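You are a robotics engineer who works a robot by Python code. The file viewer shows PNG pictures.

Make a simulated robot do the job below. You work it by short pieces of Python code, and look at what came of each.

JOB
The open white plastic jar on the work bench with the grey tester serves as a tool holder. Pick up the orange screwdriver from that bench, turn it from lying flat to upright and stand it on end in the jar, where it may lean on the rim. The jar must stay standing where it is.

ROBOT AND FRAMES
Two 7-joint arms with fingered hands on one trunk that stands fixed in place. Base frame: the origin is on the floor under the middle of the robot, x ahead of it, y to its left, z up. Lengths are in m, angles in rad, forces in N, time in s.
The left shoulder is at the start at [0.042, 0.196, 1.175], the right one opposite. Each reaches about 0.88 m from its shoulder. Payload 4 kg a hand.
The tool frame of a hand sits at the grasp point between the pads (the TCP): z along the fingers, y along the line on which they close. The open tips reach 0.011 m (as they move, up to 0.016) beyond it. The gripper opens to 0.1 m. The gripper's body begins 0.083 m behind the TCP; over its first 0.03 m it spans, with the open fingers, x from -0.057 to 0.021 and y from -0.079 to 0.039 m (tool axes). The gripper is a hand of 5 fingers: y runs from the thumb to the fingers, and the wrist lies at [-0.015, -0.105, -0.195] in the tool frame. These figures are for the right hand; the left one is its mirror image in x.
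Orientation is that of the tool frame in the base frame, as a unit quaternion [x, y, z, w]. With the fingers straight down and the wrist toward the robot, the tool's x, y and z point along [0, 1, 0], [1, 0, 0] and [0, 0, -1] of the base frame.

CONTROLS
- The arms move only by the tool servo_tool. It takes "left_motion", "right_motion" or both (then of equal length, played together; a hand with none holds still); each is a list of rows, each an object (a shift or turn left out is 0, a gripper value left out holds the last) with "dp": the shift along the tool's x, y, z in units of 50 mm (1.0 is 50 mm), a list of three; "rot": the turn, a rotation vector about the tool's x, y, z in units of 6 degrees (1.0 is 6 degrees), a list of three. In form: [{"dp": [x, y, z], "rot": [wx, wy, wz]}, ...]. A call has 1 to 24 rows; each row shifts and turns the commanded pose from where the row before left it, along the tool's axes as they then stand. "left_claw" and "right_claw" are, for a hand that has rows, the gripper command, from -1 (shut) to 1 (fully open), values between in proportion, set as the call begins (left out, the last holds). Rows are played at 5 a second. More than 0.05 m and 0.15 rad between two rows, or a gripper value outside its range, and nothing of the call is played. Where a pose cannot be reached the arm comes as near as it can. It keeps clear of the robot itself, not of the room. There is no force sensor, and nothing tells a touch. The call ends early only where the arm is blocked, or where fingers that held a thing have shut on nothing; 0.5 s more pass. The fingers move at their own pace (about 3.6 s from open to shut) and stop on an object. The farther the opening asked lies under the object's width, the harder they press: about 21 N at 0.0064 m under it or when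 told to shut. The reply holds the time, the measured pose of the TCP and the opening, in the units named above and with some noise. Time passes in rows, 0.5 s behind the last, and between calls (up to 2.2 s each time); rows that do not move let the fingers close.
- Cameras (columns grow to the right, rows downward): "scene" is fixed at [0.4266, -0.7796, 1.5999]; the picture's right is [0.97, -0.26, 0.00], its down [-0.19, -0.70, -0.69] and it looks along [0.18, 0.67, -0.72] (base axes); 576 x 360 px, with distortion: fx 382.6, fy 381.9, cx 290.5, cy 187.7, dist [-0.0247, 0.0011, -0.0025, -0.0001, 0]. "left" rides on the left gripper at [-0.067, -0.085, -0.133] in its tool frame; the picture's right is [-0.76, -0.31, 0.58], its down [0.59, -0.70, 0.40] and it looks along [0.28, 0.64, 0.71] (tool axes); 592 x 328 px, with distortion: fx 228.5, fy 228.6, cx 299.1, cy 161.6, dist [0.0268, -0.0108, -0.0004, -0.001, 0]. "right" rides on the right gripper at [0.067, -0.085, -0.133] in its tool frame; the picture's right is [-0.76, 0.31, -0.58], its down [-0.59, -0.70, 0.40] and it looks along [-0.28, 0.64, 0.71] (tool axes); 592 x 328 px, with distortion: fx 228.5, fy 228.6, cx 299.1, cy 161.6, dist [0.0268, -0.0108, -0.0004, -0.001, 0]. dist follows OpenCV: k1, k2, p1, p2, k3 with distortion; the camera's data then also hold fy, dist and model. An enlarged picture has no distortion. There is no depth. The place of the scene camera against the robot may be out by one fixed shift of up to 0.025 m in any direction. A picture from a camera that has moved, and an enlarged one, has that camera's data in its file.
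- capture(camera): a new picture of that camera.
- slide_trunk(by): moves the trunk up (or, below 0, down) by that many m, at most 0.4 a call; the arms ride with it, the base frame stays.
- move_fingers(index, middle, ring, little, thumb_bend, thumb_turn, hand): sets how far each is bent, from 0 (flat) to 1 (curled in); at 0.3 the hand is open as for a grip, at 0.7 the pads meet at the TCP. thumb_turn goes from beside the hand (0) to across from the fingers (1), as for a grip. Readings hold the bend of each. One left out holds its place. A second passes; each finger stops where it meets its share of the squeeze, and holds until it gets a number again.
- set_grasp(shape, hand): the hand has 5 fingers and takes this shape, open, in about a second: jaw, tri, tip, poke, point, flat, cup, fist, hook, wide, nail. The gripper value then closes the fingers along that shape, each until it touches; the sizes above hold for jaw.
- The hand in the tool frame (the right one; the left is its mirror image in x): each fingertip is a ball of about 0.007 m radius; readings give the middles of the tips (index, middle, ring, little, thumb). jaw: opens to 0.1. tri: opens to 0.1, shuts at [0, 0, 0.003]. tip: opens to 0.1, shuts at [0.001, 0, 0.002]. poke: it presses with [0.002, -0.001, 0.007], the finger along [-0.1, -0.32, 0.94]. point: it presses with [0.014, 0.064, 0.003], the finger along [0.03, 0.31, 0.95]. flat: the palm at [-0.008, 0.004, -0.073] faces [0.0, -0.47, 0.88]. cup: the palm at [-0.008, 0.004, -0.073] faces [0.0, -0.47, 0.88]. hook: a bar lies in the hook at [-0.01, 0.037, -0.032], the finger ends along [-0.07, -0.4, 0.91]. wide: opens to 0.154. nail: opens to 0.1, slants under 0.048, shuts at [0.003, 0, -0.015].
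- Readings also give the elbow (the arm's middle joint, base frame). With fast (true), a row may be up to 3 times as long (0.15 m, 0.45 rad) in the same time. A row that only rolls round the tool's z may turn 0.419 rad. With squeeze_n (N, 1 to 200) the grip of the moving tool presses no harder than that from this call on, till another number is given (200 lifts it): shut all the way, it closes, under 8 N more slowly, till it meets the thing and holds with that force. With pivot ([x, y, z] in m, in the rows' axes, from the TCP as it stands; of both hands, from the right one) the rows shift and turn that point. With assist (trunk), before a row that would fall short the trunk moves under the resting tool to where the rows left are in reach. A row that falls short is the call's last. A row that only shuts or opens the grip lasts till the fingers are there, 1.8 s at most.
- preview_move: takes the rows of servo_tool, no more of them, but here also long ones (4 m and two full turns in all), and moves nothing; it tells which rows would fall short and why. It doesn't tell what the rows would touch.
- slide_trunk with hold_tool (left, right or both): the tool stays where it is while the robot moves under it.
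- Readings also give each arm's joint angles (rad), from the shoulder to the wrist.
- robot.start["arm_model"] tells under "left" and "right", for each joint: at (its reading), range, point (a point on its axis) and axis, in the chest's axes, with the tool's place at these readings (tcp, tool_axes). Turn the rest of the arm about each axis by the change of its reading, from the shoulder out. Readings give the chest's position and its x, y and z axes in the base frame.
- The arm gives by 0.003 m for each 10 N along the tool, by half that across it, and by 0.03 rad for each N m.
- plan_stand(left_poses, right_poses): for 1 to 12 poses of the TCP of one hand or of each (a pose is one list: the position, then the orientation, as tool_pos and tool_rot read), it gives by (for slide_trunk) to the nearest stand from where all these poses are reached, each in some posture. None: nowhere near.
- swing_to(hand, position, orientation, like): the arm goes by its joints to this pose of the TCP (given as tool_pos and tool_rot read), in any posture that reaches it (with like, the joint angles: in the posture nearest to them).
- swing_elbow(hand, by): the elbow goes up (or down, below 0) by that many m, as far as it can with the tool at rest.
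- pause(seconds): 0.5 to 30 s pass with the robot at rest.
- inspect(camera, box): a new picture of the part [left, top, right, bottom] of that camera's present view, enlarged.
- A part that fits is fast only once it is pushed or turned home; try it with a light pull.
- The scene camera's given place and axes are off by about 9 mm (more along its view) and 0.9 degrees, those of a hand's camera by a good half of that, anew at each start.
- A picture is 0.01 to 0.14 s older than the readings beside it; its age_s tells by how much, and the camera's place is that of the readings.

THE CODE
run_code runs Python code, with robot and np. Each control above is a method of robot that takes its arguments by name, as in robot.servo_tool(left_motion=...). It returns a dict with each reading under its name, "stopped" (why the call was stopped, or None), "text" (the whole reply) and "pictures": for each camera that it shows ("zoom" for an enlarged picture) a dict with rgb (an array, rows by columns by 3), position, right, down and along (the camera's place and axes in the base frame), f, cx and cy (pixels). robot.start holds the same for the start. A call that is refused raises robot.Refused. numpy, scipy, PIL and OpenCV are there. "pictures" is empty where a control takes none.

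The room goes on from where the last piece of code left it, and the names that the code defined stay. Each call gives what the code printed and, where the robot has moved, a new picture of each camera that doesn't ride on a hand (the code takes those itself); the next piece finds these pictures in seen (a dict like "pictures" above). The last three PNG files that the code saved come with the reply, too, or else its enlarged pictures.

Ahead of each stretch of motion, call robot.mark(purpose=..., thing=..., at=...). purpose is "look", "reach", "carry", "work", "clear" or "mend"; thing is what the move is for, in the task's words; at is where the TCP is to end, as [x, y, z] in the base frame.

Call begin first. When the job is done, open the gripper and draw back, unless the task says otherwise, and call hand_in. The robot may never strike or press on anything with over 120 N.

Request:
begin()

```text
The code runs in /workdir/runs/start0.
t: 0.0
left_tool_pos: [0.4848, -0.0599, 1.2504]
left_tool_rot: [0.707, 0.707, 0.001, -0.001]
left_gripper_width: 0.0998
left_shape: jaw
left_bend: [0.3, 0.3, 0.3, 0.3, 0.3, 0.98]
left_fingertips: [[-0.006, 0.055, -0.0003], [0.0112, 0.0576, 0.0046], [0.0279, 0.058, 0.0], [0.0438, 0.0533, -0.0206], [-0.0006, -0.0576, 0.0029]]
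left_joint angles: [1.915, 0.169, -1.059, 1.639, 1.196, -2.011, 1.29]
left_elbow: [0.3662, 0.2262, 1.2812]
right_tool_pos: [0.3679, -0.4857, 1.1099]
right_tool_rot: [0.707, 0.707, -0.001, 0.0]
right_gripper_width: 0.1001
right_shape: jaw
right_bend: [0.3, 0.3, 0.3, 0.3, 0.3, 0.98]
right_fingertips: [[0.0048, 0.0552, -0.0001], [-0.0105, 0.0573, 0.0039], [-0.0284, 0.0568, 0.0005], [-0.0426, 0.053, -0.0211], [-0.0003, -0.0581, 0.0032]]
right_joint angles: [0.798, 2.161, -0.691, 2.04, 1.96, -0.84, 0.082]
right_elbow: [-0.0569, -0.4923, 1.3203]
trunk travel left (down, up): [-0.373, 0.374]
chest position: [0.0229, 0.0016, 1.177]
chest axes: [[0.9974, -0.0001, -0.0726], [0.0001, 1.0, 0.0002], [0.0726, -0.0002, 0.9974]]
at 0 s; pictures: scene
```

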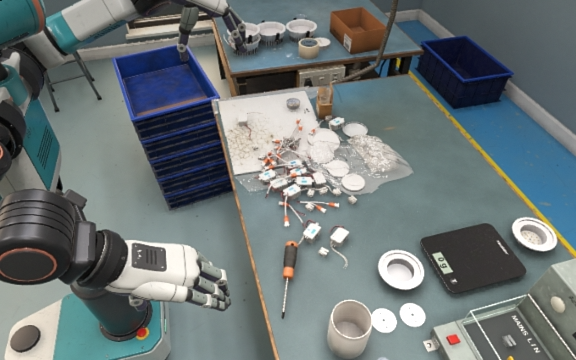

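```python
from PIL import Image
import json
s=robot.start
print({k:v for k,v in s.items() if k not in('pictures','text')})
p=s['pictures']['scene']
print({k:v for k,v in p.items() if k!='rgb'})
def save(im,n,sc=1):
    I=Image.fromarray(np.asarray(im).astype('uint8'))
    if sc!=1: I=I.resize((int(I.width*sc),int(I.height*sc)),Image.LANCZOS)
    I.save(n)
save(p['rgb'],'scene.png',2.5)
r=robot.capture(camera='right'); pr0=r['pictures']['right']; save(pr0['rgb'],'right.png',2)
r=robot.capture(camera='left'); pl0=r['pictures']['left']; save(pl0['rgb'],'left.png',2)
print({k:v for k,v in pr0.items() if k!='rgb'})
print({k:v for k,v in pl0.items() if k!='rgb'})
```

```text
{'stopped': None, 't': 0.0, 'left_tool_pos': [0.4848, -0.0599, 1.2504], 'left_tool_rot': [0.707, 0.707, 0.001, -0.001], 'left_gripper_width': 0.0998, 'left_shape': 'jaw', 'left_bend': [0.3, 0.3, 0.3, 0.3, 0.3, 0.98], 'left_fingertips': [[-0.006, 0.055, -0.0003], [0.0112, 0.0576, 0.0046], [0.0279, 0.058, 0.0], [0.0438, 0.0533, -0.0206], [-0.0006, -0.0576, 0.0029]], 'left_joint angles': [1.915, 0.169, -1.059, 1.639, 1.196, -2.011, 1.29], 'left_elbow': [0.3662, 0.2262, 1.2812], 'right_tool_pos': [0.3679, -0.4857, 1.1099], 'right_tool_rot': [0.707, 0.707, -0.001, 0.0], 'right_gripper_width': 0.1001, 'right_shape': 'jaw', 'right_bend': [0.3, 0.3, 0.3, 0.3, 0.3, 0.98], 'right_fingertips': [[0.0048, 0.0552, -0.0001], [-0.0105, 0.0573, 0.0039], [-0.0284, 0.0568, 0.0005], [-0.0426, 0.053, -0.0211], [-0.0003, -0.0581, 0.0032]], 'right_joint angles': [0.798, 2.161, -0.691, 2.04, 1.96, -0.84, 0.082], 'right_elbow': [-0.0569, -0.4923, 1.3203], 'trunk travel left (down, up)': [-0.373, 0.374], 'chest position': [0.0229, 0.0016, 1.177], 'chest axes': [[0.9974, -0.0001, -0.0726], [0.0001, 1.0, 0.0002], [0.0726, -0.0002, 0.9974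]], 'arm_model': {'left': {'at': [1.91463, 0.16877, -1.05994, 1.63921, 1.1952, -2.0101, 1.2891], 'range': [[-1.15192, 2.96706], [-0.40143, 2.56563], [-2.56563, 2.56563], [0.03491, 2.51327], [-2.86234, 2.86234], [-2.00713, 2.00713], [-3.00197, 3.00197]], 'point': [[0.0196, 0.1254, 0.0002], [0.0196, 0.1964, 0.0002], [0.1151, 0.2137, 0.0345], [0.3372, 0.2279, 0.1299], [0.3562, 0.143, 0.1903], [0.3367, -0.0442, 0.295], [0.3729, -0.0442, 0.2536]], 'axis': [[0.0, -1.0, 0.0002], [-0.3374, 0.0002, 0.9414], [-0.928, -0.1679, -0.3326], [0.3716, -0.4822, -0.7934], [0.0905, 0.8693, -0.4859], [-0.7233, -0.278, -0.6321], [-0.6581, 0.0002, 0.7529]], 'slides': [False, False, False, False, False, False, False], 'tcp': [0.4557, -0.0593, 0.1082], 'tool_axes': [[0.0001, 1.0, -0.0001], [0.9974, -0.0001, 0.0725], [0.0725, -0.0002, -0.9974]]}, 'right': {'at': [0.79727, 2.16019, -0.69098, 2.04081, 1.9607, -0.84003, 0.08116], 'range': [[-1.15192, 2.96706], [-0.40143, 2.56563], [-2.56563, 2.56563], [0.03491, 2.51327], [-2.86234, 2.86234], [-2.00713, 2.00713], [-3.00197, 3.00197]], 'point': [[0.0196, -0.125, 0.0003], [0.0196, -0.196, 0.0003], [-0.0214, -0.2816, 0.0403], [-0.0891, -0.492, 0.1391], [0.014, -0.5133, 0.1507], [0.229, -0.5003, 0.1477], [0.2652, -0.5002, 0.1063]], 'axis': [[0.0, -1.0, 0.0002], [-0.6984, -0.0001, -0.7157], [-0.3979, -0.8312, 0.3884], [-0.0133, 0.4285, 0.9034], [0.9981, 0.0606, -0.0141], [0.0613, -0.9967, 0.0529], [0.6581, 0.0005, -0.7529]], 'slides': [False, False, False, False, False, False, False], 'tcp': [0.348, -0.4852, -0.0391], 'tool_axes': [[-0.0002, 1.0, 0.0005], [0.9974, 0.0002, 0.0725], [0.0725, 0.0005, -0.9974]]}}}
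{'position': array([ 0.4266, -0.7796,  1.5999]), 'right': array([ 0.9664, -0.2569,  0.    ]), 'down': array([-0.1854, -0.6974, -0.6923]), 'along': array([ 0.1778,  0.6691, -0.7216]), 'f': 382.6, 'cx': 290.5, 'cy': 187.7, 'fy': 381.9, 'dist': array([-0.0247,  0.0011, -0.0025, -0.0001,  0.    ]), 'model': 'radial', 'age_s': 0.035}
{'position': array([ 0.2811, -0.4198,  1.2452]), 'right': array([ 0.3081, -0.757 ,  0.5762]), 'down': array([-0.7025, -0.5894, -0.3989]), 'along': array([ 0.6416, -0.2819, -0.7134]), 'f': 228.5, 'cx': 299.1, 'cy': 161.6, 'fy': 228.6, 'dist': array([ 0.0268, -0.0108, -0.0004, -0.001 ,  0.    ]), 'model': 'radial', 'age_s': 0.016}
{'position': array([ 0.4002, -0.1271,  1.3838]), 'right': array([-0.307 , -0.7561, -0.5779]), 'down': array([-0.7033,  0.5894, -0.3975]), 'along': array([ 0.6412,  0.2844, -0.7127]), 'f': 228.5, 'cx': 299.1, 'cy': 161.6, 'fy': 228.6, 'dist': array([ 0.0268, -0.0108, -0.0004, -0.001 ,  0.    ]), 'model': 'radial', 'age_s': 0.032}
at 0 s; pictures: scene.png, right.png, left.png
```

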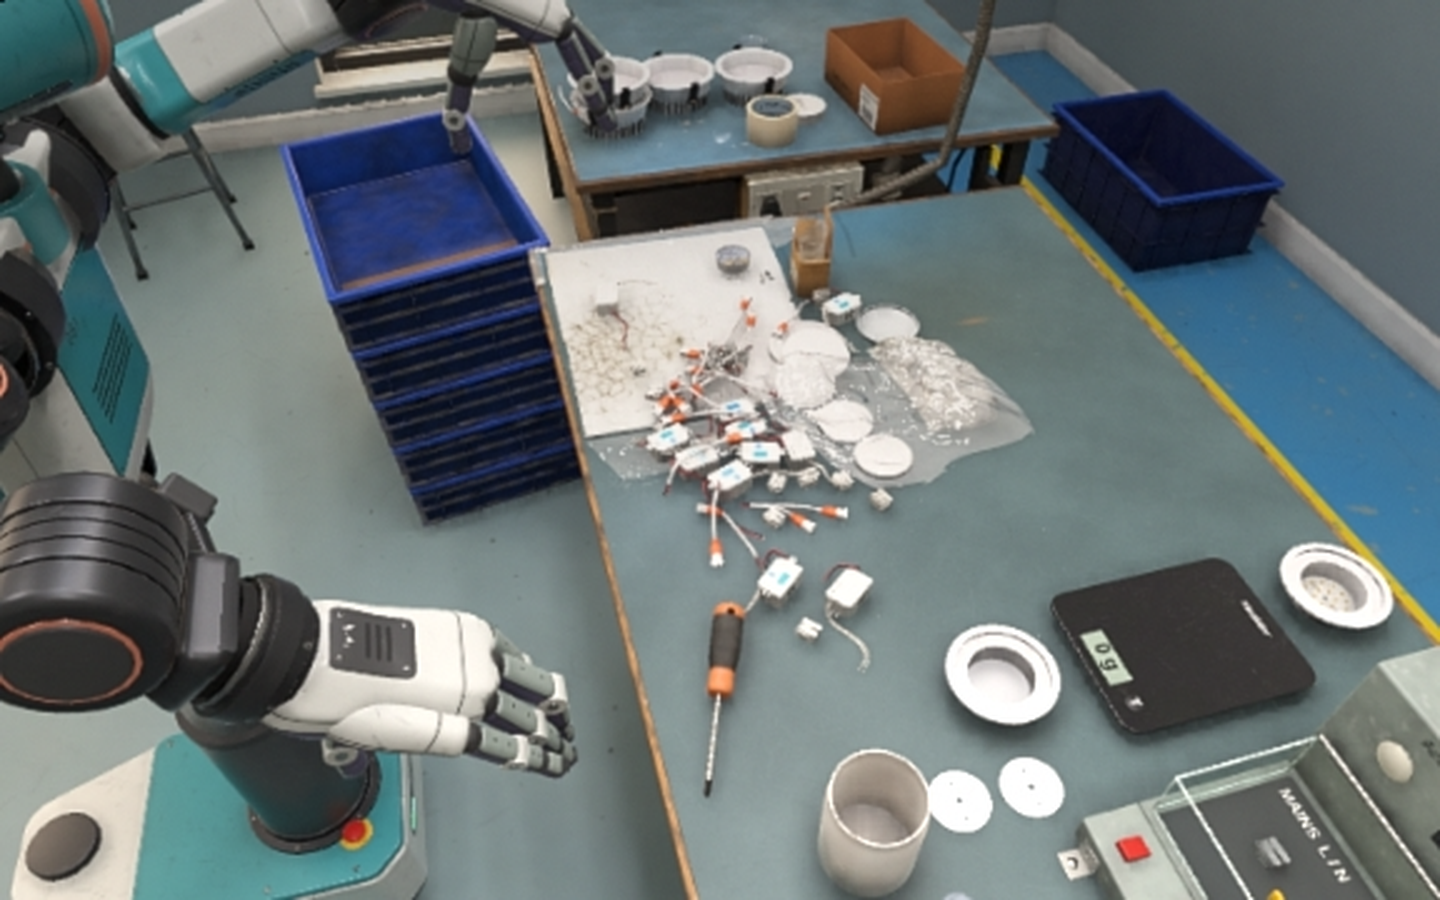

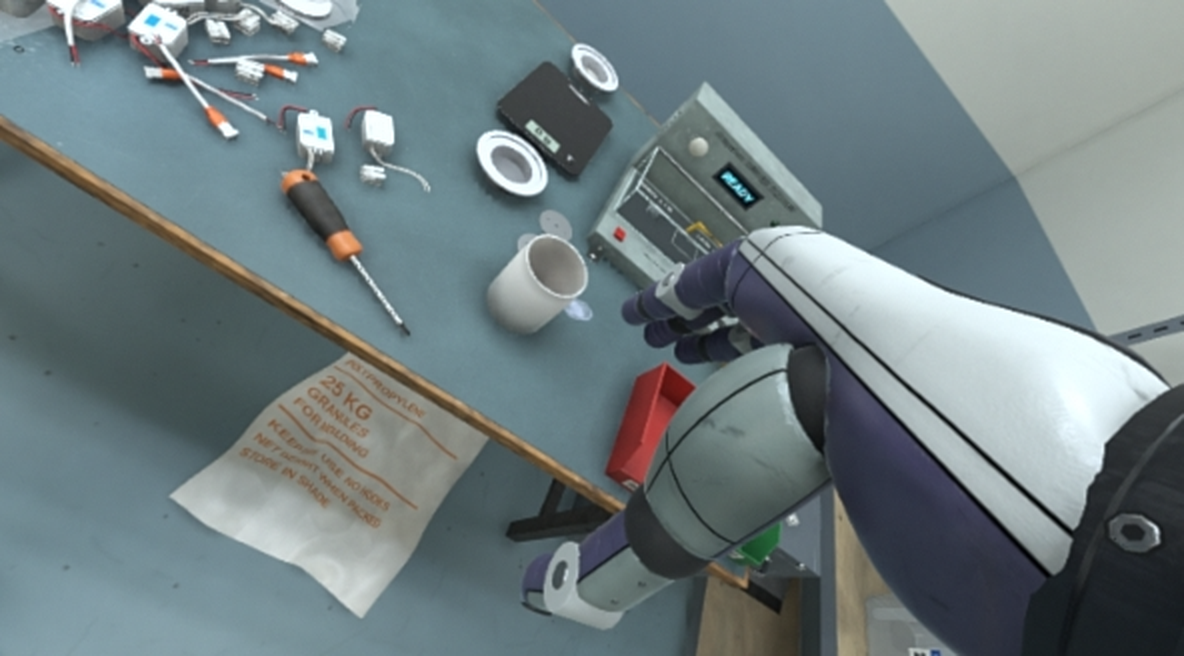

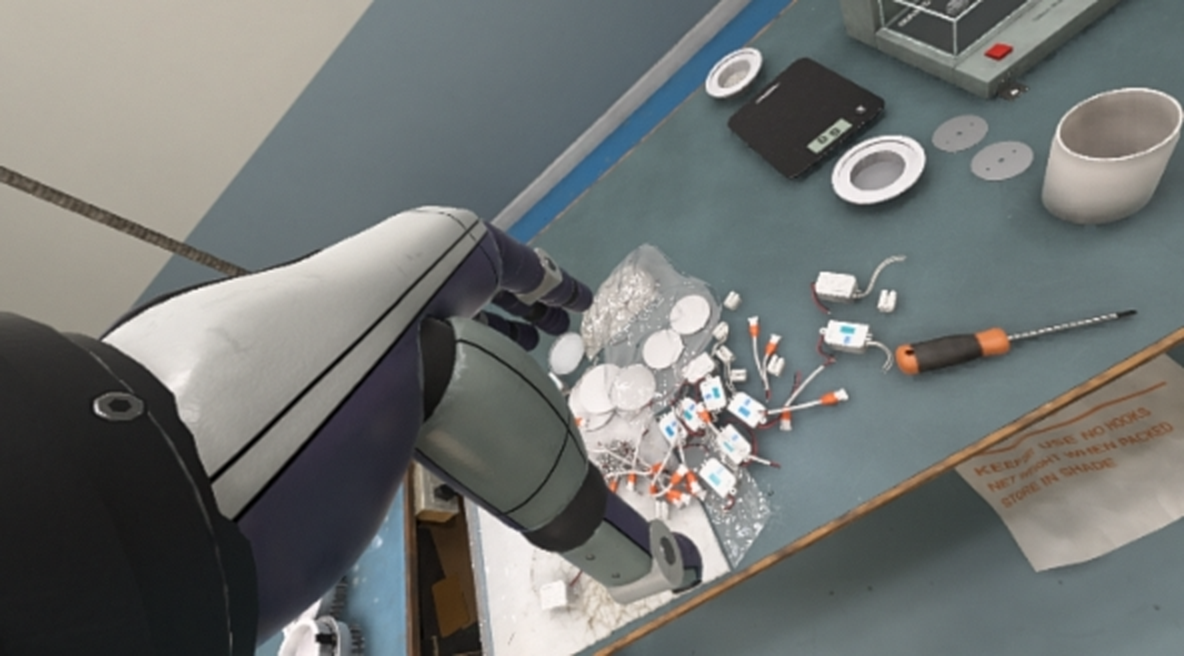

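```python
Z={}
def zoom(cam,box,name):
    r=robot.inspect(camera=cam,box=box); z=r['pictures']['zoom']; Z[name]=z
    save(z['rgb'],name+'.png'); print(name,z['rgb'].shape,{k:v for k,v in z.items() if k!='rgb'})
    return z
zoom('scene',[240,225,340,325],'s_sd')
zoom('right',[120,75,220,175],'r_sd')
zoom('left',[440,110,580,230],'l_sd')
```

```text
s_sd (358, 576, 3) {'position': array([ 0.4266, -0.7796,  1.5999]), 'right': array([ 0.9664, -0.2569,  0.    ]), 'down': array([-0.1854, -0.6974, -0.6923]), 'along': array([ 0.1778,  0.6691, -0.7216]), 'f': 1357.0, 'cx': 289.7, 'cy': -132.8, 'age_s': 0.035}
r_sd (328, 592, 3) {'position': array([ 0.2811, -0.4198,  1.2452]), 'right': array([ 0.3081, -0.757 ,  0.5762]), 'down': array([-0.7025, -0.5894, -0.3989]), 'along': array([ 0.6416, -0.2819, -0.7134]), 'f': 754.9, 'cx': 717.2, 'cy': 283.8, 'age_s': 0.016}
l_sd (328, 592, 3) {'position': array([ 0.4002, -0.1271,  1.3838]), 'right': array([-0.307 , -0.7561, -0.5779]), 'down': array([-0.7033,  0.5894, -0.3975]), 'along': array([ 0.6412,  0.2844, -0.7127]), 'f': 630.3, 'cx': -242.1, 'cy': 140.9, 'age_s': 0.032}
at 0 s; pictures: s_sd.png, r_sd.png, l_sd.png
```

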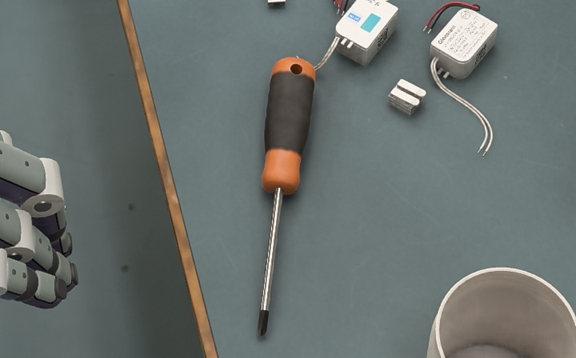

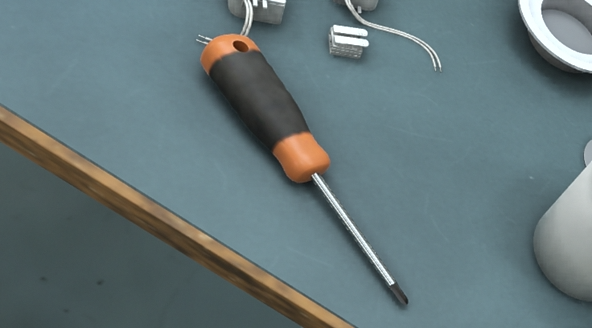

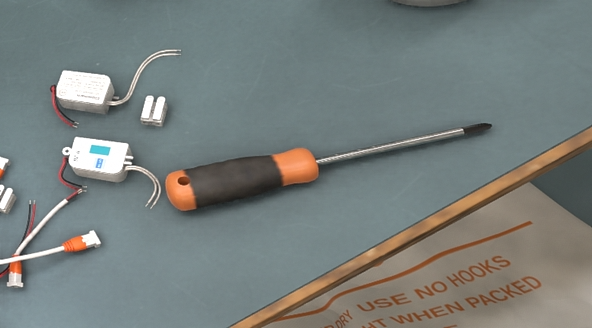

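```python
zoom('scene',[300,285,420,360],'s_j')
zoom('right',[220,100,320,175],'r_j')
zoom('left',[460,35,592,120],'l_j')
```

```text
s_j (358, 576, 3) {'position': array([ 0.4266, -0.7796,  1.5999]), 'right': array([ 0.9664, -0.2569,  0.    ]), 'down': array([-0.1854, -0.6974, -0.6923]), 'along': array([ 0.1778,  0.6691, -0.7216]), 'f': 1783.4, 'cx': -39.1, 'cy': -456.0, 'age_s': 0.035}
r_j (328, 592, 3) {'position': array([ 0.2811, -0.4198,  1.2452]), 'right': array([ 0.3081, -0.757 ,  0.5762]), 'down': array([-0.7025, -0.5894, -0.3989]), 'along': array([ 0.6416, -0.2819, -0.7134]), 'f': 1001.8, 'cx': 422.9, 'cy': 269.4, 'age_s': 0.016}
l_j (328, 592, 3) {'position': array([ 0.4002, -0.1271,  1.3838]), 'right': array([-0.307 , -0.7561, -0.5779]), 'down': array([-0.7033,  0.5894, -0.3975]), 'along': array([ 0.6412,  0.2844, -0.7127]), 'f': 890.4, 'cx': -580.0, 'cy': 487.5, 'age_s': 0.032}
at 0 s; pictures: s_j.png, r_j.png, l_j.png
```

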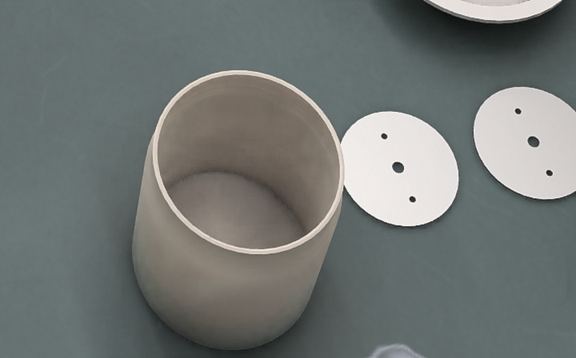

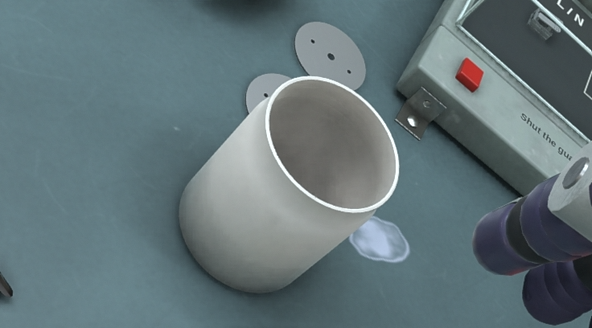

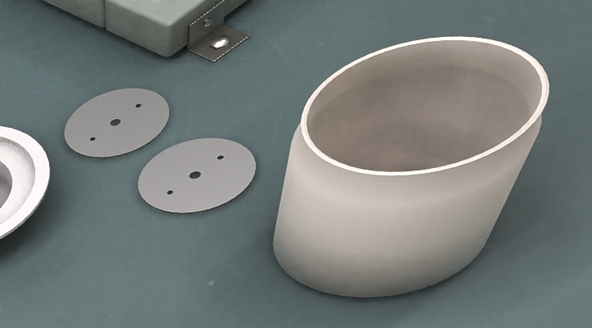

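```python
def ray(z,u,v):
    d=z['along']+z['right']*(u-z['cx'])/z['f']+z['down']*(v-z['cy'])/z.get('fy',z['f'])
    return np.array(z['position']),d/np.linalg.norm(d)
def proj(z,P):
    d=np.asarray(P)-z['position']; a=d@z['along']
    return np.stack([z['cx']+z['f']*(d@z['right'])/a, z['cy']+z.get('fy',z['f'])*(d@z['down'])/a],-1)
def tri(obs):
    A=np.zeros((3,3));b=np.zeros(3);rs=[]
    for n,u,v in obs:
        o,d=ray(Z[n],u,v);M=np.eye(3)-np.outer(d,d);A+=M;b+=M@o;rs.append((o,M))
    P=np.linalg.solve(A,b)
    return P,[round(float(np.linalg.norm(M@(P-o))),4) for o,M in rs]
F={'tip':[('s_sd',261,336),('r_sd',407,304),('l_sd',492,126)],
'blk':[('s_sd',264,310),('r_sd',393,283),('l_sd',464,131)],
'junc':[('s_sd',278,189),('r_sd',314,175),('l_sd',318,163)],
'hole':[('s_sd',296.5,69),('r_sd',240,46),('l_sd',183,181)],
'discB':[('s_j',533.5,142),('r_j',331,57),('l_j',115.5,122.5)],
'discB1':[('s_j',518,111),('r_j',312.5,41.5),('l_j',92.5,138.5)],
'discB2':[('s_j',549,173),('r_j',349,71.5),('l_j',138,105.5)],
'discA1':[('s_j',384,136),('r_j',266,95),('l_j',170,192)],
'discA':[('s_j',398,167.5),('l_j',195,175)],
'wire':[('s_sd',483,155),('r_sd',440,71),('l_sd',181,50)],
}
for k,o in F.items():
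    P,e=tri(o);print(k,P.round(4),e, '| r+l',tri(o[1:])[0].round(4) if len(o)==3 else '', tri(o[1:])[1] if len(o)==3 else '')
```

```text
tip [ 0.5222 -0.4057  0.7709] [0.015, 0.0083, 0.0136] | r+l [ 0.5409 -0.4125  0.7409] [0.0006, 0.0006]
blk [ 0.5275 -0.391   0.7745] [0.0146, 0.008, 0.0132] | r+l [ 0.5458 -0.3968  0.7459] [0.0004, 0.0004]
junc [ 0.5567 -0.3119  0.7802] [0.0139, 0.0085, 0.0125] | r+l [ 0.5754 -0.3138  0.7538] [0.0006, 0.0006]
hole [ 0.5916 -0.2314  0.798 ] [0.0141, 0.0094, 0.0125] | r+l [ 0.6122 -0.2296  0.7722] [0.0009, 0.0009]
discB [ 0.8117 -0.4712  0.768 ] [0.0125, 0.0099, 0.0141] | r+l [ 0.8493 -0.484   0.7348] [0.002, 0.002]
discB1 [ 0.8117 -0.4547  0.7685] [0.0125, 0.0098, 0.0141] | r+l [ 0.8491 -0.4666  0.7354] [0.0018, 0.0018]
discB2 [ 0.8118 -0.4872  0.7681] [0.0128, 0.0097, 0.0143] | r+l [ 0.8498 -0.5012  0.7347] [0.002, 0.002]
discA1 [ 0.7424 -0.4499  0.7689] [0.0132, 0.0094, 0.0142] | r+l [ 0.7754 -0.461   0.7361] [0.0016, 0.0016]
discA [ 0.743  -0.461   0.7647] [0.0127, 0.0127] | r+l  
wire [ 0.7045 -0.3156  0.769 ] [0.0131, 0.0095, 0.0133] | r+l [ 0.7329 -0.3183  0.7387] [0.001, 0.001]
at 0 s; pictures: none, as the robot has not moved
```

```python
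zoom('scene',[165,10,265,72],'s_lh')
zoom('scene',[110,240,240,320],'s_rh')
from scipy.spatial.transform import Rotation as R
for h,n in(('left','s_lh'),('right','s_rh')):
    Rm=R.from_quat(s[h+'_tool_rot']).as_matrix();T=np.array(s[h+'_tool_pos'])
    pts=np.array(s[h+'_fingertips'])@Rm.T+T
    print(h,pts.round(4),proj(Z[n],pts).round(1))
```

```text
s_lh (358, 576, 3) {'position': array([ 0.4266, -0.7796,  1.5999]), 'right': array([ 0.9664, -0.2569,  0.    ]), 'down': array([-0.1854, -0.6974, -0.6923]), 'along': array([ 0.1778,  0.6691, -0.7216]), 'f': 2184.6, 'cx': 721.1, 'cy': 1020.2, 'age_s': 0.035}
s_rh (358, 576, 3) {'position': array([ 0.4266, -0.7796,  1.5999]), 'right': array([ 0.9664, -0.2569,  0.    ]), 'down': array([-0.1854, -0.6974, -0.6923]), 'along': array([ 0.1778,  0.6691, -0.7216]), 'f': 1672.7, 'cx': 797.2, 'cy': -229.0, 'age_s': 0.035}
left [[ 0.5398 -0.0659  1.2507]
 [ 0.5424 -0.0487  1.2458]
 [ 0.5428 -0.032   1.2505]
 [ 0.5381 -0.0162  1.2711]
 [ 0.4272 -0.0605  1.2475]] [[505.6 213.1]
 [504.5 203.4]
 [495.7 169.5]
 [469.7  94.2]
 [174.1 255. ]]
right [[ 0.4231 -0.4809  1.1099]
 [ 0.4252 -0.4962  1.1059]
 [ 0.4247 -0.5141  1.1094]
 [ 0.4209 -0.5283  1.131 ]
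 [ 0.3098 -0.486   1.1068]] [[554.8 169.1]
 [569.9 214.1]
 [576.7 258.4]
 [565.4 268.7]
 [204.6 269.1]]
at 0 s; pictures: s_lh.png, s_rh.png
```

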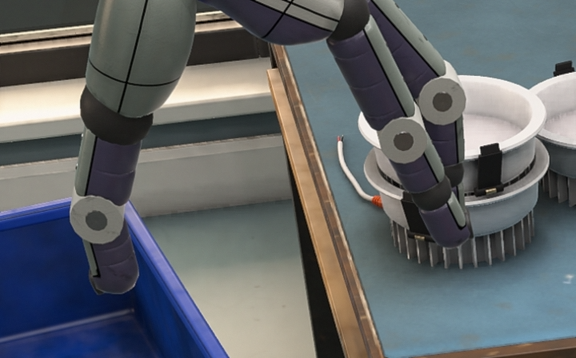

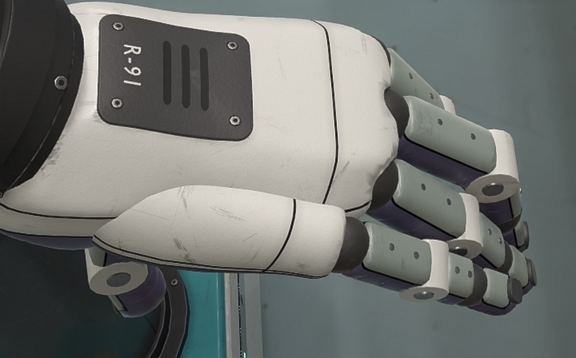

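```python
from scipy.optimize import least_squares
import cv2
def adj(z,c):
    Rm=R.from_rotvec(c[3:]).as_matrix(); w=dict(z)
    w['position']=z['position']+c[:3]
    for k in('right','down','along'): w[k]=Rm@z[k]
    return w
known=[('s_lh',115,272,[0.4272,-0.0605,1.2475]),('s_lh',450,229,[0.5398,-0.0659,1.2507]),('s_rh',140,297,[0.3098,-0.486,1.1068]),('s_rh',501,292,[0.4209,-0.5283,1.131])]
names=list(F)
ci={'s':0,'r':1,'l':2}
flat=['discB','discB1','discB2','discA1','discA']
def res(x):
    C=x[:18].reshape(3,6);P=x[19:].reshape(-1,3);zt=x[18];r=[]
    for i,k in enumerate(names):
        for n,u,v in F[k]:
            r+=list((proj(adj(Z[n],C[ci[n[0]]]),P[i])-[u,v])/(1.0 if 'disc' in k else 2))
        if k in flat:r.append((P[i,2]-zt)/0.0005)
    for n,u,v,Q in known: r+=list((proj(adj(Z[n],C[0]),np.array(Q))-[u,v])/5)
    r+=list(C[0,:3]/0.016)+list(C[0,3:]/0.01)
    for j in(1,2): r+=list(C[j,:3]/0.003)+list(C[j,3:]/0.006)
    return np.array(r)
x0=np.r_[np.zeros(18),0.74,np.concatenate([tri(F[k])[0] for k in names])]
sol=least_squares(res,x0);C=sol.x[:18].reshape(3,6);print(sol.cost,C.round(4),sol.x[18])
PP=dict(zip(names,sol.x[19:].reshape(-1,3)))
cov=np.linalg.inv(sol.jac.T@sol.jac);sd=np.sqrt(np.diag(cov))
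for i,k in enumerate(names):print(k,PP[k].round(4),sd[19+3*i:22+3*i].round(4))
ZA={n:adj(z,C[ci[n[0]]]) for n,z in Z.items()}
# rim
rim={'s_j':[(240,70),(153,145),(344,176),(257,254),(180,90),(310,98),(185,221),(322,231)],
'r_j':[(310,76),(265,115),(399,168),(354,212),(290,177),(370,105)],
'l_j':[(458,37),(301,125),(549,85),(390,175),(350,63),(500,148)]}
def onz(z,u,v,h):
    o,d=ray(z,u,v);return o+d*(h-o[2])/d[2]
def rr(x):
    return [np.linalg.norm(onz(ZA[n],u,v,x[2])[:2]-x[:2])-x[3] for n in rim for u,v in rim[n]]
so=least_squares(rr,[0.67,-0.5,0.85,0.045]);print(so.x,np.round(so.fun,4))
jar=so.x
ims=[]
for n in rim:
    im=Z[n]['rgb'].copy();t=np.linspace(0,2*np.pi,80)
    for h,rad in((jar[2],jar[3]),(sol.x[18],jar[3]+0.003)):
        q=proj(ZA[n],np.c_[jar[0]+rad*np.cos(t),jar[1]+rad*np.sin(t),h+0*t])
        for a in q: cv2.circle(im,(int(a[0]),int(a[1])),1,(255,0,0),-1)
    save(im,n+'_o.png',1.5)
```

```text
5.917196831229111 [[ 0.0191  0.0029  0.0046 -0.0036 -0.0018 -0.0009]
 [ 0.0006  0.0038  0.0011  0.0077 -0.0039  0.0057]
 [-0.0021 -0.0011  0.0012 -0.0044  0.0025 -0.0044]] 0.7680984113425379
tip [ 0.5292 -0.4041  0.7711] [0.0028 0.0025 0.0059]
blk [ 0.5344 -0.3894  0.775 ] [0.0028 0.0026 0.0059]
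junc [ 0.5636 -0.3103  0.7809] [0.003  0.0028 0.0059]
hole [ 0.5989 -0.2295  0.7982] [0.0033 0.0033 0.0059]
discB [ 0.8208 -0.4708  0.768 ] [0.0051 0.0026 0.0061]
discB1 [ 0.8209 -0.4543  0.7682] [0.0051 0.0026 0.0061]
discB2 [ 0.8208 -0.4869  0.768 ] [0.0052 0.0026 0.0061]
discA1 [ 0.7512 -0.4492  0.7682] [0.0044 0.0025 0.0061]
discA [ 0.7511 -0.4656  0.7681] [0.0044 0.0025 0.0061]
wire [ 0.7129 -0.3141  0.7684] [0.0043 0.003  0.0063]
[ 0.65350972 -0.48432644  0.87218031  0.04054481] [ 0.0001  0.0009 -0.0007  0.0005  0.0009 -0.0003  0.0001  0.0005 -0.0006
 -0.0004  0.0005  0.0007 -0.0008 -0.0003 -0.0005  0.0006 -0.0009 -0.0001
  0.0006 -0.0008]
at 0 s; pictures: s_j_o.png, r_j_o.png, l_j_o.png
```

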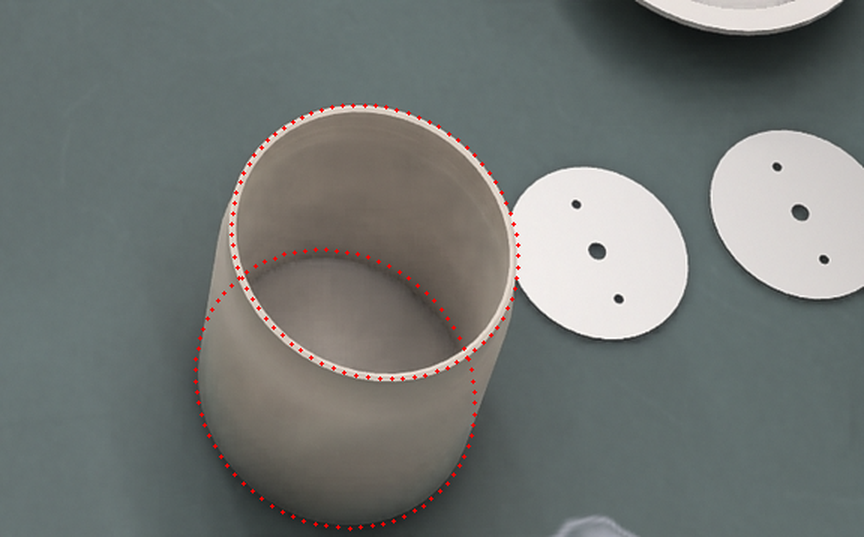

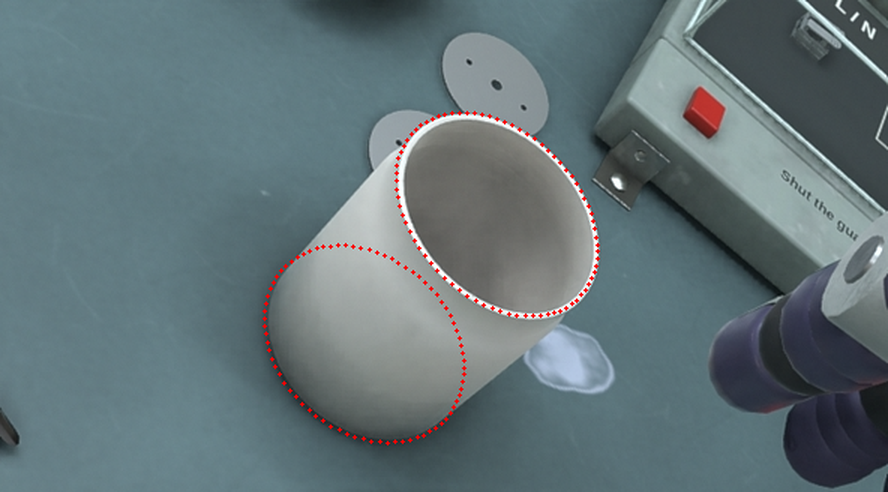

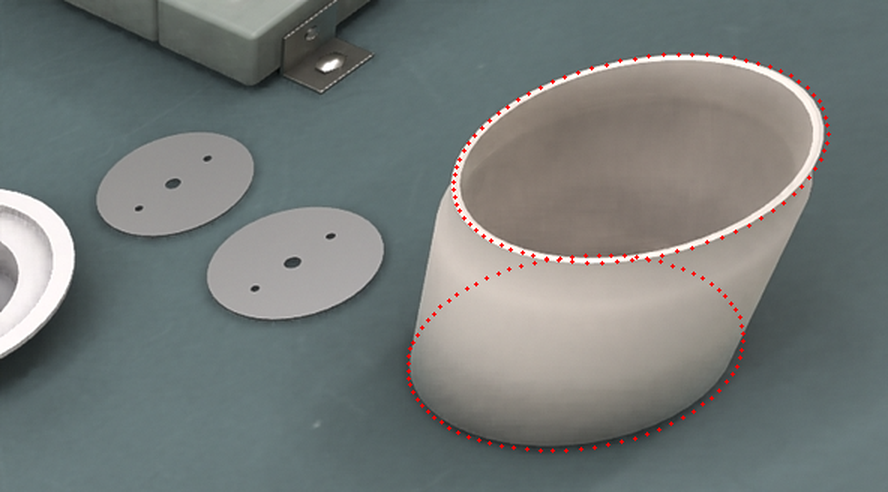

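```python
zt=0.767
tip=PP['tip'];ax=PP['junc']-tip;ax/=np.linalg.norm(ax);print('axis',ax)
def rel(z,u,v):
    o,d=ray(z,u,v);n=np.cross(ax,d);n/=np.linalg.norm(n)
    t=np.linalg.lstsq(np.c_[ax,-d,n],o-tip,rcond=None)[0];return round(t[0],4),round(t[2],4)
for n,pts in {'s_sd':[(294,57),(270,76),(315,82),(265,118),(310,122),(266,150),(301,154),(262,180),(299,184)],'l_sd':[(166,192),(185,169),(196,208),(240,157),(245,198),(272,154),(282,186),(300,147),(308,183)],'r_sd':[(220,36),(210,73),(260,50),(240,118),(291,92),(273,152),(311,131)]}.items():
    print(n,[rel(ZA[n],*q) for q in pts])
axh=np.array([ax[0],ax[1],0]);axh/=np.linalg.norm(axh);yh=np.cross([0,0,-1],axh)
for nm,q,h in[('conn',(389,103),0.003),('conn2',(410,115),0.0),('driver',(338,50),0.0),('driver2',(365,66),0.0),('wire',(318,68),0.003)]:
    Q=onz(ZA['s_sd'],*q,zt+h);print(nm,Q.round(3),((Q-tip)@axh).round(3),((Q-tip)@yh).round(3))
def pose(r,h='right'): return np.array(r[h+'_tool_pos']),R.from_quat(r[h+'_tool_rot'])
def rows_from(p0,R0,poses):
    rows=[]
    for p,Rr in poses:
        rows.append({'dp':(R0.inv().apply(p-p0)/0.05).tolist(),'rot':((R0.inv()*Rr).as_rotvec()/np.radians(6)).tolist()});p0,R0=p,Rr
    return rows
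Rg=R.from_matrix(np.c_[axh,yh,[0,0,-1]]);pg=tip+ax*0.166;pg[2]=zt+0.018;print(pg)
p0,R0=pose(s)
def Rup(yaw,lean):
    return R.from_euler('z',yaw,degrees=True)*R.from_euler('y',lean,degrees=True)*R.from_matrix(np.c_[[0,0,1],[0,-1,0],[1,0,0]])
for yaw in(-20,0,20,40):
    ps=[(pg+[0,0,0.09],Rg),(pg,Rg),(pg+[0,0,0.1],Rg),(np.array([jar[0],jar[1],1.08]),Rup(yaw,0)),(np.array([jar[0]+0.04*np.cos(np.radians(yaw)),jar[1]+0.04*np.sin(np.radians(yaw)),0.93]),Rup(yaw,18))]
    print(yaw,robot.preview_move(right_motion=rows_from(p0,R0,ps))['text'])
```

```text
axis [0.34319881 0.93420431 0.0973493 ]
s_sd [(np.float64(0.2047), np.float64(-0.0021)), (np.float64(0.1869), np.float64(0.0138)), (np.float64(0.1858), np.float64(-0.019)), (np.float64(0.153), np.float64(0.0139)), (np.float64(0.1536), np.float64(-0.018)), (np.float64(0.1286), np.float64(0.0107)), (np.float64(0.1284), np.float64(-0.0138)), (np.float64(0.106), np.float64(0.0112)), (np.float64(0.1059), np.float64(-0.0144))]
l_sd [(np.float64(0.203), np.float64(-0.002)), (np.float64(0.1847), np.float64(-0.0172)), (np.float64(0.1865), np.float64(0.0156)), (np.float64(0.146), np.float64(-0.0171)), (np.float64(0.1525), np.float64(0.0154)), (np.float64(0.1254), np.float64(-0.014)), (np.float64(0.1269), np.float64(0.0118)), (np.float64(0.1071), np.float64(-0.0146)), (np.float64(0.1107), np.float64(0.0135))]
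r_sd [(np.float64(0.2025), np.float64(-0.0023)), (np.float64(0.1844), np.float64(0.0152)), (np.float64(0.1844), np.float64(-0.017)), (np.float64(0.1521), np.float64(0.0163)), (np.float64(0.1527), np.float64(-0.0177)), (np.float64(0.1246), np.float64(0.0122)), (np.float64(0.1255), np.float64(-0.0139))]
conn [ 0.662 -0.256  0.77 ] 0.184 0.073
conn2 [ 0.674 -0.268  0.767] 0.178 0.089
driver [ 0.64  -0.199  0.767] 0.23 0.033
driver2 [ 0.655 -0.219  0.767] 0.218 0.054
wire [ 0.62  -0.213  0.77 ] 0.21 0.02
[ 0.5861384  -0.24900097  0.785     ]
-20 every row is in reach
right fingertips at the last pose, as now bent (base frame): [[0.673, -0.55, 0.938], [0.671, -0.551, 0.92], [0.662, -0.548, 0.905], [0.64, -0.536, 0.898], [0.712, -0.444, 0.931]]
0 every row is in reach
right fingertips at the last pose, as now bent (base frame): [[0.694, -0.539, 0.938], [0.693, -0.541, 0.92], [0.684, -0.541, 0.905], [0.659, -0.537, 0.898], [0.695, -0.426, 0.931]]
20 every row is in reach
right fingertips at the last pose, as now bent (base frame): [[0.71, -0.521, 0.938], [0.71, -0.523, 0.92], [0.701, -0.526, 0.905], [0.677, -0.531, 0.898], [0.673, -0.414, 0.931]]
40 every row is in reach
right fingertips at the last pose, as now bent (base frame): [[0.72, -0.499, 0.938], [0.72, -0.501, 0.92], [0.713, -0.507, 0.906], [0.691, -0.52, 0.898], [0.648, -0.412, 0.931]]
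at 0 s; pictures: scene
```

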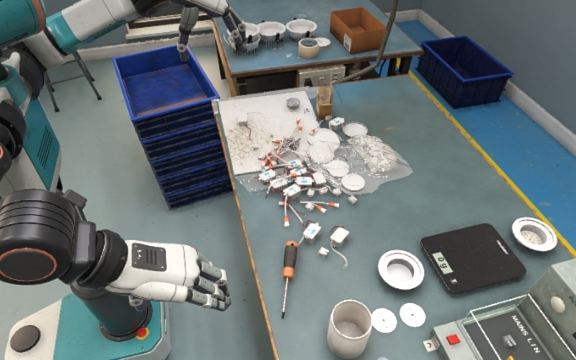

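```python
am=s['arm_model']['right'];CA=np.array(s['chest axes']).T;CP=np.array(s['chest position'])
def fk(q):
    Rm=np.eye(3);t=np.zeros(3);pts=[]
    for i in range(7):
        a=np.array(am['axis'][i]);p=np.array(am['point'][i]);pts.append(Rm@p+t)
        Ri=R.from_rotvec(a/np.linalg.norm(a)*(q[i]-am['at'][i])).as_matrix()
        t=Rm@(p-Ri@p)+t;Rm=Rm@Ri
    return CA@(Rm@np.array(am['tcp'])+t)+CP,R.from_matrix(CA@Rm@np.array(am['tool_axes']).T),np.array(pts)@CA.T+CP
rng=np.array(am['range'])
def ik(p,Rr,q0):
    def f(q):
        a,b,_=fk(q);return np.r_[(a-p)*100,(b*Rr.inv()).as_rotvec()*30,(q-q0)*0.3]
    return least_squares(f,np.clip(q0,rng[:,0]+1e-3,rng[:,1]-1e-3),bounds=(rng[:,0],rng[:,1])).x
from scipy.spatial.transform import Slerp
def track(q,a,b,n=10):
    sl=Slerp([0,1],R.concatenate([a[1],b[1]]))
    for t in np.linspace(0,1,n+1)[1:]: q=ik(a[0]+(b[0]-a[0])*t,sl(t),q)
    return q
q=np.array(am['at']);print(fk(q)[0])
qg=track(q,(p0,R0),(pg,Rg));print(qg.round(2),fk(qg)[2][[3,5]].round(2))
for yaw in(-20,0,20,40,55,70):
    a=(np.array([jar[0],jar[1],1.07]),Rup(yaw,0));b=(np.array([jar[0]+0.04*np.cos(np.radians(yaw)),jar[1]+0.04*np.sin(np.radians(yaw)),0.93]),Rup(yaw,18))
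    q1=track(qg,(pg,Rg),a,15);q2=track(q1,a,b)
    print(yaw,q1.round(2),q2.round(2),fk(q2)[2][[3,5]].round(2).tolist(),np.linalg.norm(fk(q2)[0]-b[0]).round(4))
```

```text
[ 0.36710802 -0.48362698  1.11263982]
[ 0.69  0.72 -0.79  1.7   0.36 -1.34  1.06] [[ 0.22 -0.4   0.97]
 [ 0.48 -0.23  0.98]]
-20 [ 0.58  0.48 -0.13  1.64 -0.8  -1.21  2.6 ] [ 0.63  0.43 -0.17  1.3  -0.71 -1.16  2.55] [[0.23, -0.33, 0.93], [0.55, -0.33, 0.98]] 0.0
0 [ 0.44  0.48  0.13  1.75 -0.43 -0.82  2.29] [ 0.49  0.45  0.01  1.45 -0.42 -0.81  2.21] [[0.19, -0.35, 0.91], [0.5, -0.38, 0.98]] 0.0
20 [ 0.36  0.63  0.21  1.69  0.24 -0.54  1.89] [ 0.42  0.6   0.03  1.44  0.15 -0.55  1.79] [[0.17, -0.39, 0.92], [0.48, -0.44, 0.98]] 0.0
40 [ 0.37  1.02 -0.06  1.47  1.53 -0.22  1.06] [ 0.47  0.89 -0.25  1.3   1.21 -0.3   1.07] [[0.16, -0.46, 0.98], [0.47, -0.5, 0.98]] 0.0
55 [ 0.55  0.84  0.12  1.19  1.92 -0.73  0.43] [ 0.56  0.78 -0.05  1.08  1.75 -0.68  0.28] [[0.18, -0.43, 0.97], [0.48, -0.55, 0.98]] 0.0
70 [ 0.87  0.81  0.04  0.76  2.01 -1.16  0.17] [ 0.79  0.74 -0.06  0.72  1.87 -1.06 -0.06] [[0.23, -0.42, 1.0], [0.5, -0.59, 0.98]] 0.0
at 0 s; pictures: none, as the robot has not moved
```

```python
def ease(n):
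    t=np.linspace(0,1,n+1)[1:];return 0.5*(t*t*(3-2*t))+0.5*(1-np.cos(np.pi*t))/2
def bez(P,t):
    P=[np.array(p,float) for p in P]
    while len(P)>1:P=[a+(b-a)*t for a,b in zip(P,P[1:])]
    return P[0]
def path(P,Ra,Rb,n,rf=lambda t:t):
    sl=Slerp([0,1],R.concatenate([Ra,Rb]));return [(bez(P,t),sl(float(np.clip(rf(t),0,1)))) for t in ease(n)]
def chk(rows): return max(np.linalg.norm(r['dp'])*0.05 for r in rows),max(np.linalg.norm(r['rot'])*np.radians(6) for r in rows)
def show(r): print({k:v for k,v in r.items() if k.startswith('right') or k in('t','stopped','chest position')})
pre=pg+[0,0,0.075]
robot.mark(purpose='reach',thing='orange screwdriver',at=pre.tolist())
r=robot.set_grasp(shape='tri',hand='right');show(r)
p0,R0=pose(r)
rows=rows_from(p0,R0,path([p0,pre+[-0.03,-0.03,0.16],pre],R0,Rg,15));print(chk(rows))
r=robot.servo_tool(right_motion=rows,right_claw=0.25);show(r);print(pre,Rg.as_quat())
c=robot.capture(camera='right');pr1=c['pictures']['right'];save(pr1['rgb'],'right.png',2)
```

```text
{'stopped': None, 't': 0.9, 'right_tool_pos': [0.3679, -0.4857, 1.1099], 'right_tool_rot': [0.707, 0.707, -0.001, 0.0], 'right_gripper_width': 0.0997, 'right_shape': 'tri', 'right_bend': [0.31, 0.3, 0.9, 0.91, 0.29, 0.98], 'right_fingertips': [[0.0085, 0.0544, 0.0002], [-0.0089, 0.0572, 0.0037], [-0.0244, -0.0148, -0.0349], [-0.0355, -0.0128, -0.0415], [-0.0003, -0.0581, 0.0032]], 'right_joint angles': [0.798, 2.161, -0.691, 2.04, 1.96, -0.84, 0.082], 'right_elbow': [-0.0569, -0.4923, 1.3203], 'chest position': [0.0229, 0.0016, 1.177]}
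(np.float64(0.044384811769554416), np.float64(0.03597813187880853))
{'stopped': None, 't': 5.0, 'right_tool_pos': [0.5854, -0.2464, 0.8629], 'right_tool_rot': [0.819, 0.573, 0.001, 0.0], 'right_gripper_width': 0.064, 'right_shape': 'tri', 'right_bend': [0.44, 0.45, 0.94, 0.96, 0.45, 1.0], 'right_fingertips': [[0.0086, 0.0371, 0.0043], [-0.009, 0.0385, 0.0037], [-0.0244, -0.0158, -0.0406], [-0.0333, -0.0154, -0.0488], [-0.0005, -0.0391, 0.0036]], 'right_joint angles': [-1.068, 2.492, 0.579, 1.815, 0.902, -0.815, 1.892], 'right_elbow': [0.3121, -0.3929, 1.2729], "right joints allow a turn about the tool's z of": [0.349, -1.745], 'chest position': [0.023, 0.0017, 1.177]}
[ 0.5861384  -0.24900097  0.86      ] [0.82001119 0.57234749 0.         0.        ]
at 5 s; pictures: scene, right.png
```

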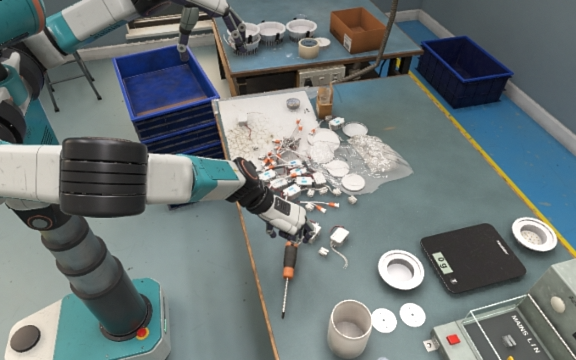

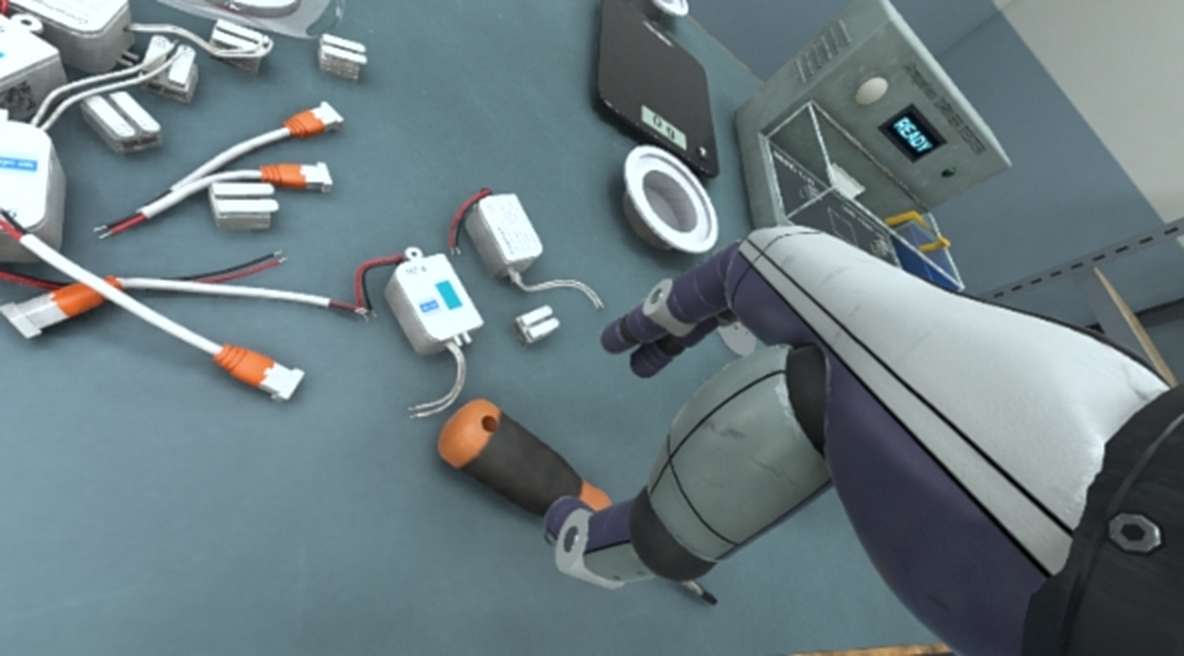

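```python
print(r['text']);show(c)
zoom('right',[190,120,370,310],'r1_sd')
zoom('scene',[255,200,355,262],'s1_h')
save(Z['r1_sd']['rgb'],'a.png',2);save(Z['s1_h']['rgb'],'b.png',2)
```

```text
t: 5.0
left_tool_pos: [0.485, -0.0598, 1.2502]
left_tool_rot: [0.707, 0.707, 0.0, -0.002]
left_gripper_width: 0.0998
left_shape: jaw
left_bend: [0.3, 0.3, 0.3, 0.3, 0.3, 0.98]
left_fingertips: [[-0.006, 0.055, -0.0003], [0.0112, 0.0576, 0.0046], [0.0279, 0.058, 0.0], [0.0438, 0.0533, -0.0206], [-0.0006, -0.0576, 0.0029]]
left_joint angles: [1.915, 0.169, -1.059, 1.639, 1.196, -2.011, 1.288]
left_elbow: [0.3662, 0.2262, 1.2812]
right_tool_pos: [0.5854, -0.2464, 0.8629]
right_tool_rot: [0.819, 0.573, 0.001, 0.0]
right_gripper_width: 0.064
right_shape: tri
right_bend: [0.44, 0.45, 0.94, 0.96, 0.45, 1.0]
right_fingertips: [[0.0086, 0.0371, 0.0043], [-0.009, 0.0385, 0.0037], [-0.0244, -0.0158, -0.0406], [-0.0333, -0.0154, -0.0488], [-0.0005, -0.0391, 0.0036]]
right_joint angles: [-1.068, 2.492, 0.579, 1.815, 0.902, -0.815, 1.892]
right_elbow: [0.3121, -0.3929, 1.2729]
right joints allow a turn about the tool's z of: [0.349, -1.745]
trunk travel left (down, up): [-0.373, 0.374]
chest position: [0.023, 0.0017, 1.177]
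chest axes: [[0.9974, -0.0001, -0.0727], [0.0001, 1.0, 0.0001], [0.0727, -0.0001, 0.9974]]
{'stopped': None}
r1_sd (328, 592, 3) {'position': array([ 0.5273, -0.155 ,  0.9955]), 'right': array([ 0.0264, -0.8164,  0.5769]), 'down': array([-0.8613, -0.3115, -0.4014]), 'along': array([ 0.5074, -0.4864, -0.7113]), 'f': 397.7, 'cx': 328.6, 'cy': 72.1, 'age_s': 0.045}
s1_h (358, 576, 3) {'position': array([ 0.4266, -0.7796,  1.5999]), 'right': array([ 0.9664, -0.2569,  0.    ]), 'down': array([-0.1854, -0.6974, -0.6923]), 'along': array([ 0.1778,  0.6691, -0.7216]), 'f': 2199.4, 'cx': 204.3, 'cy': -71.0, 'age_s': 0.031}
at 5 s; pictures: s1_h.png, a.png, b.png
```

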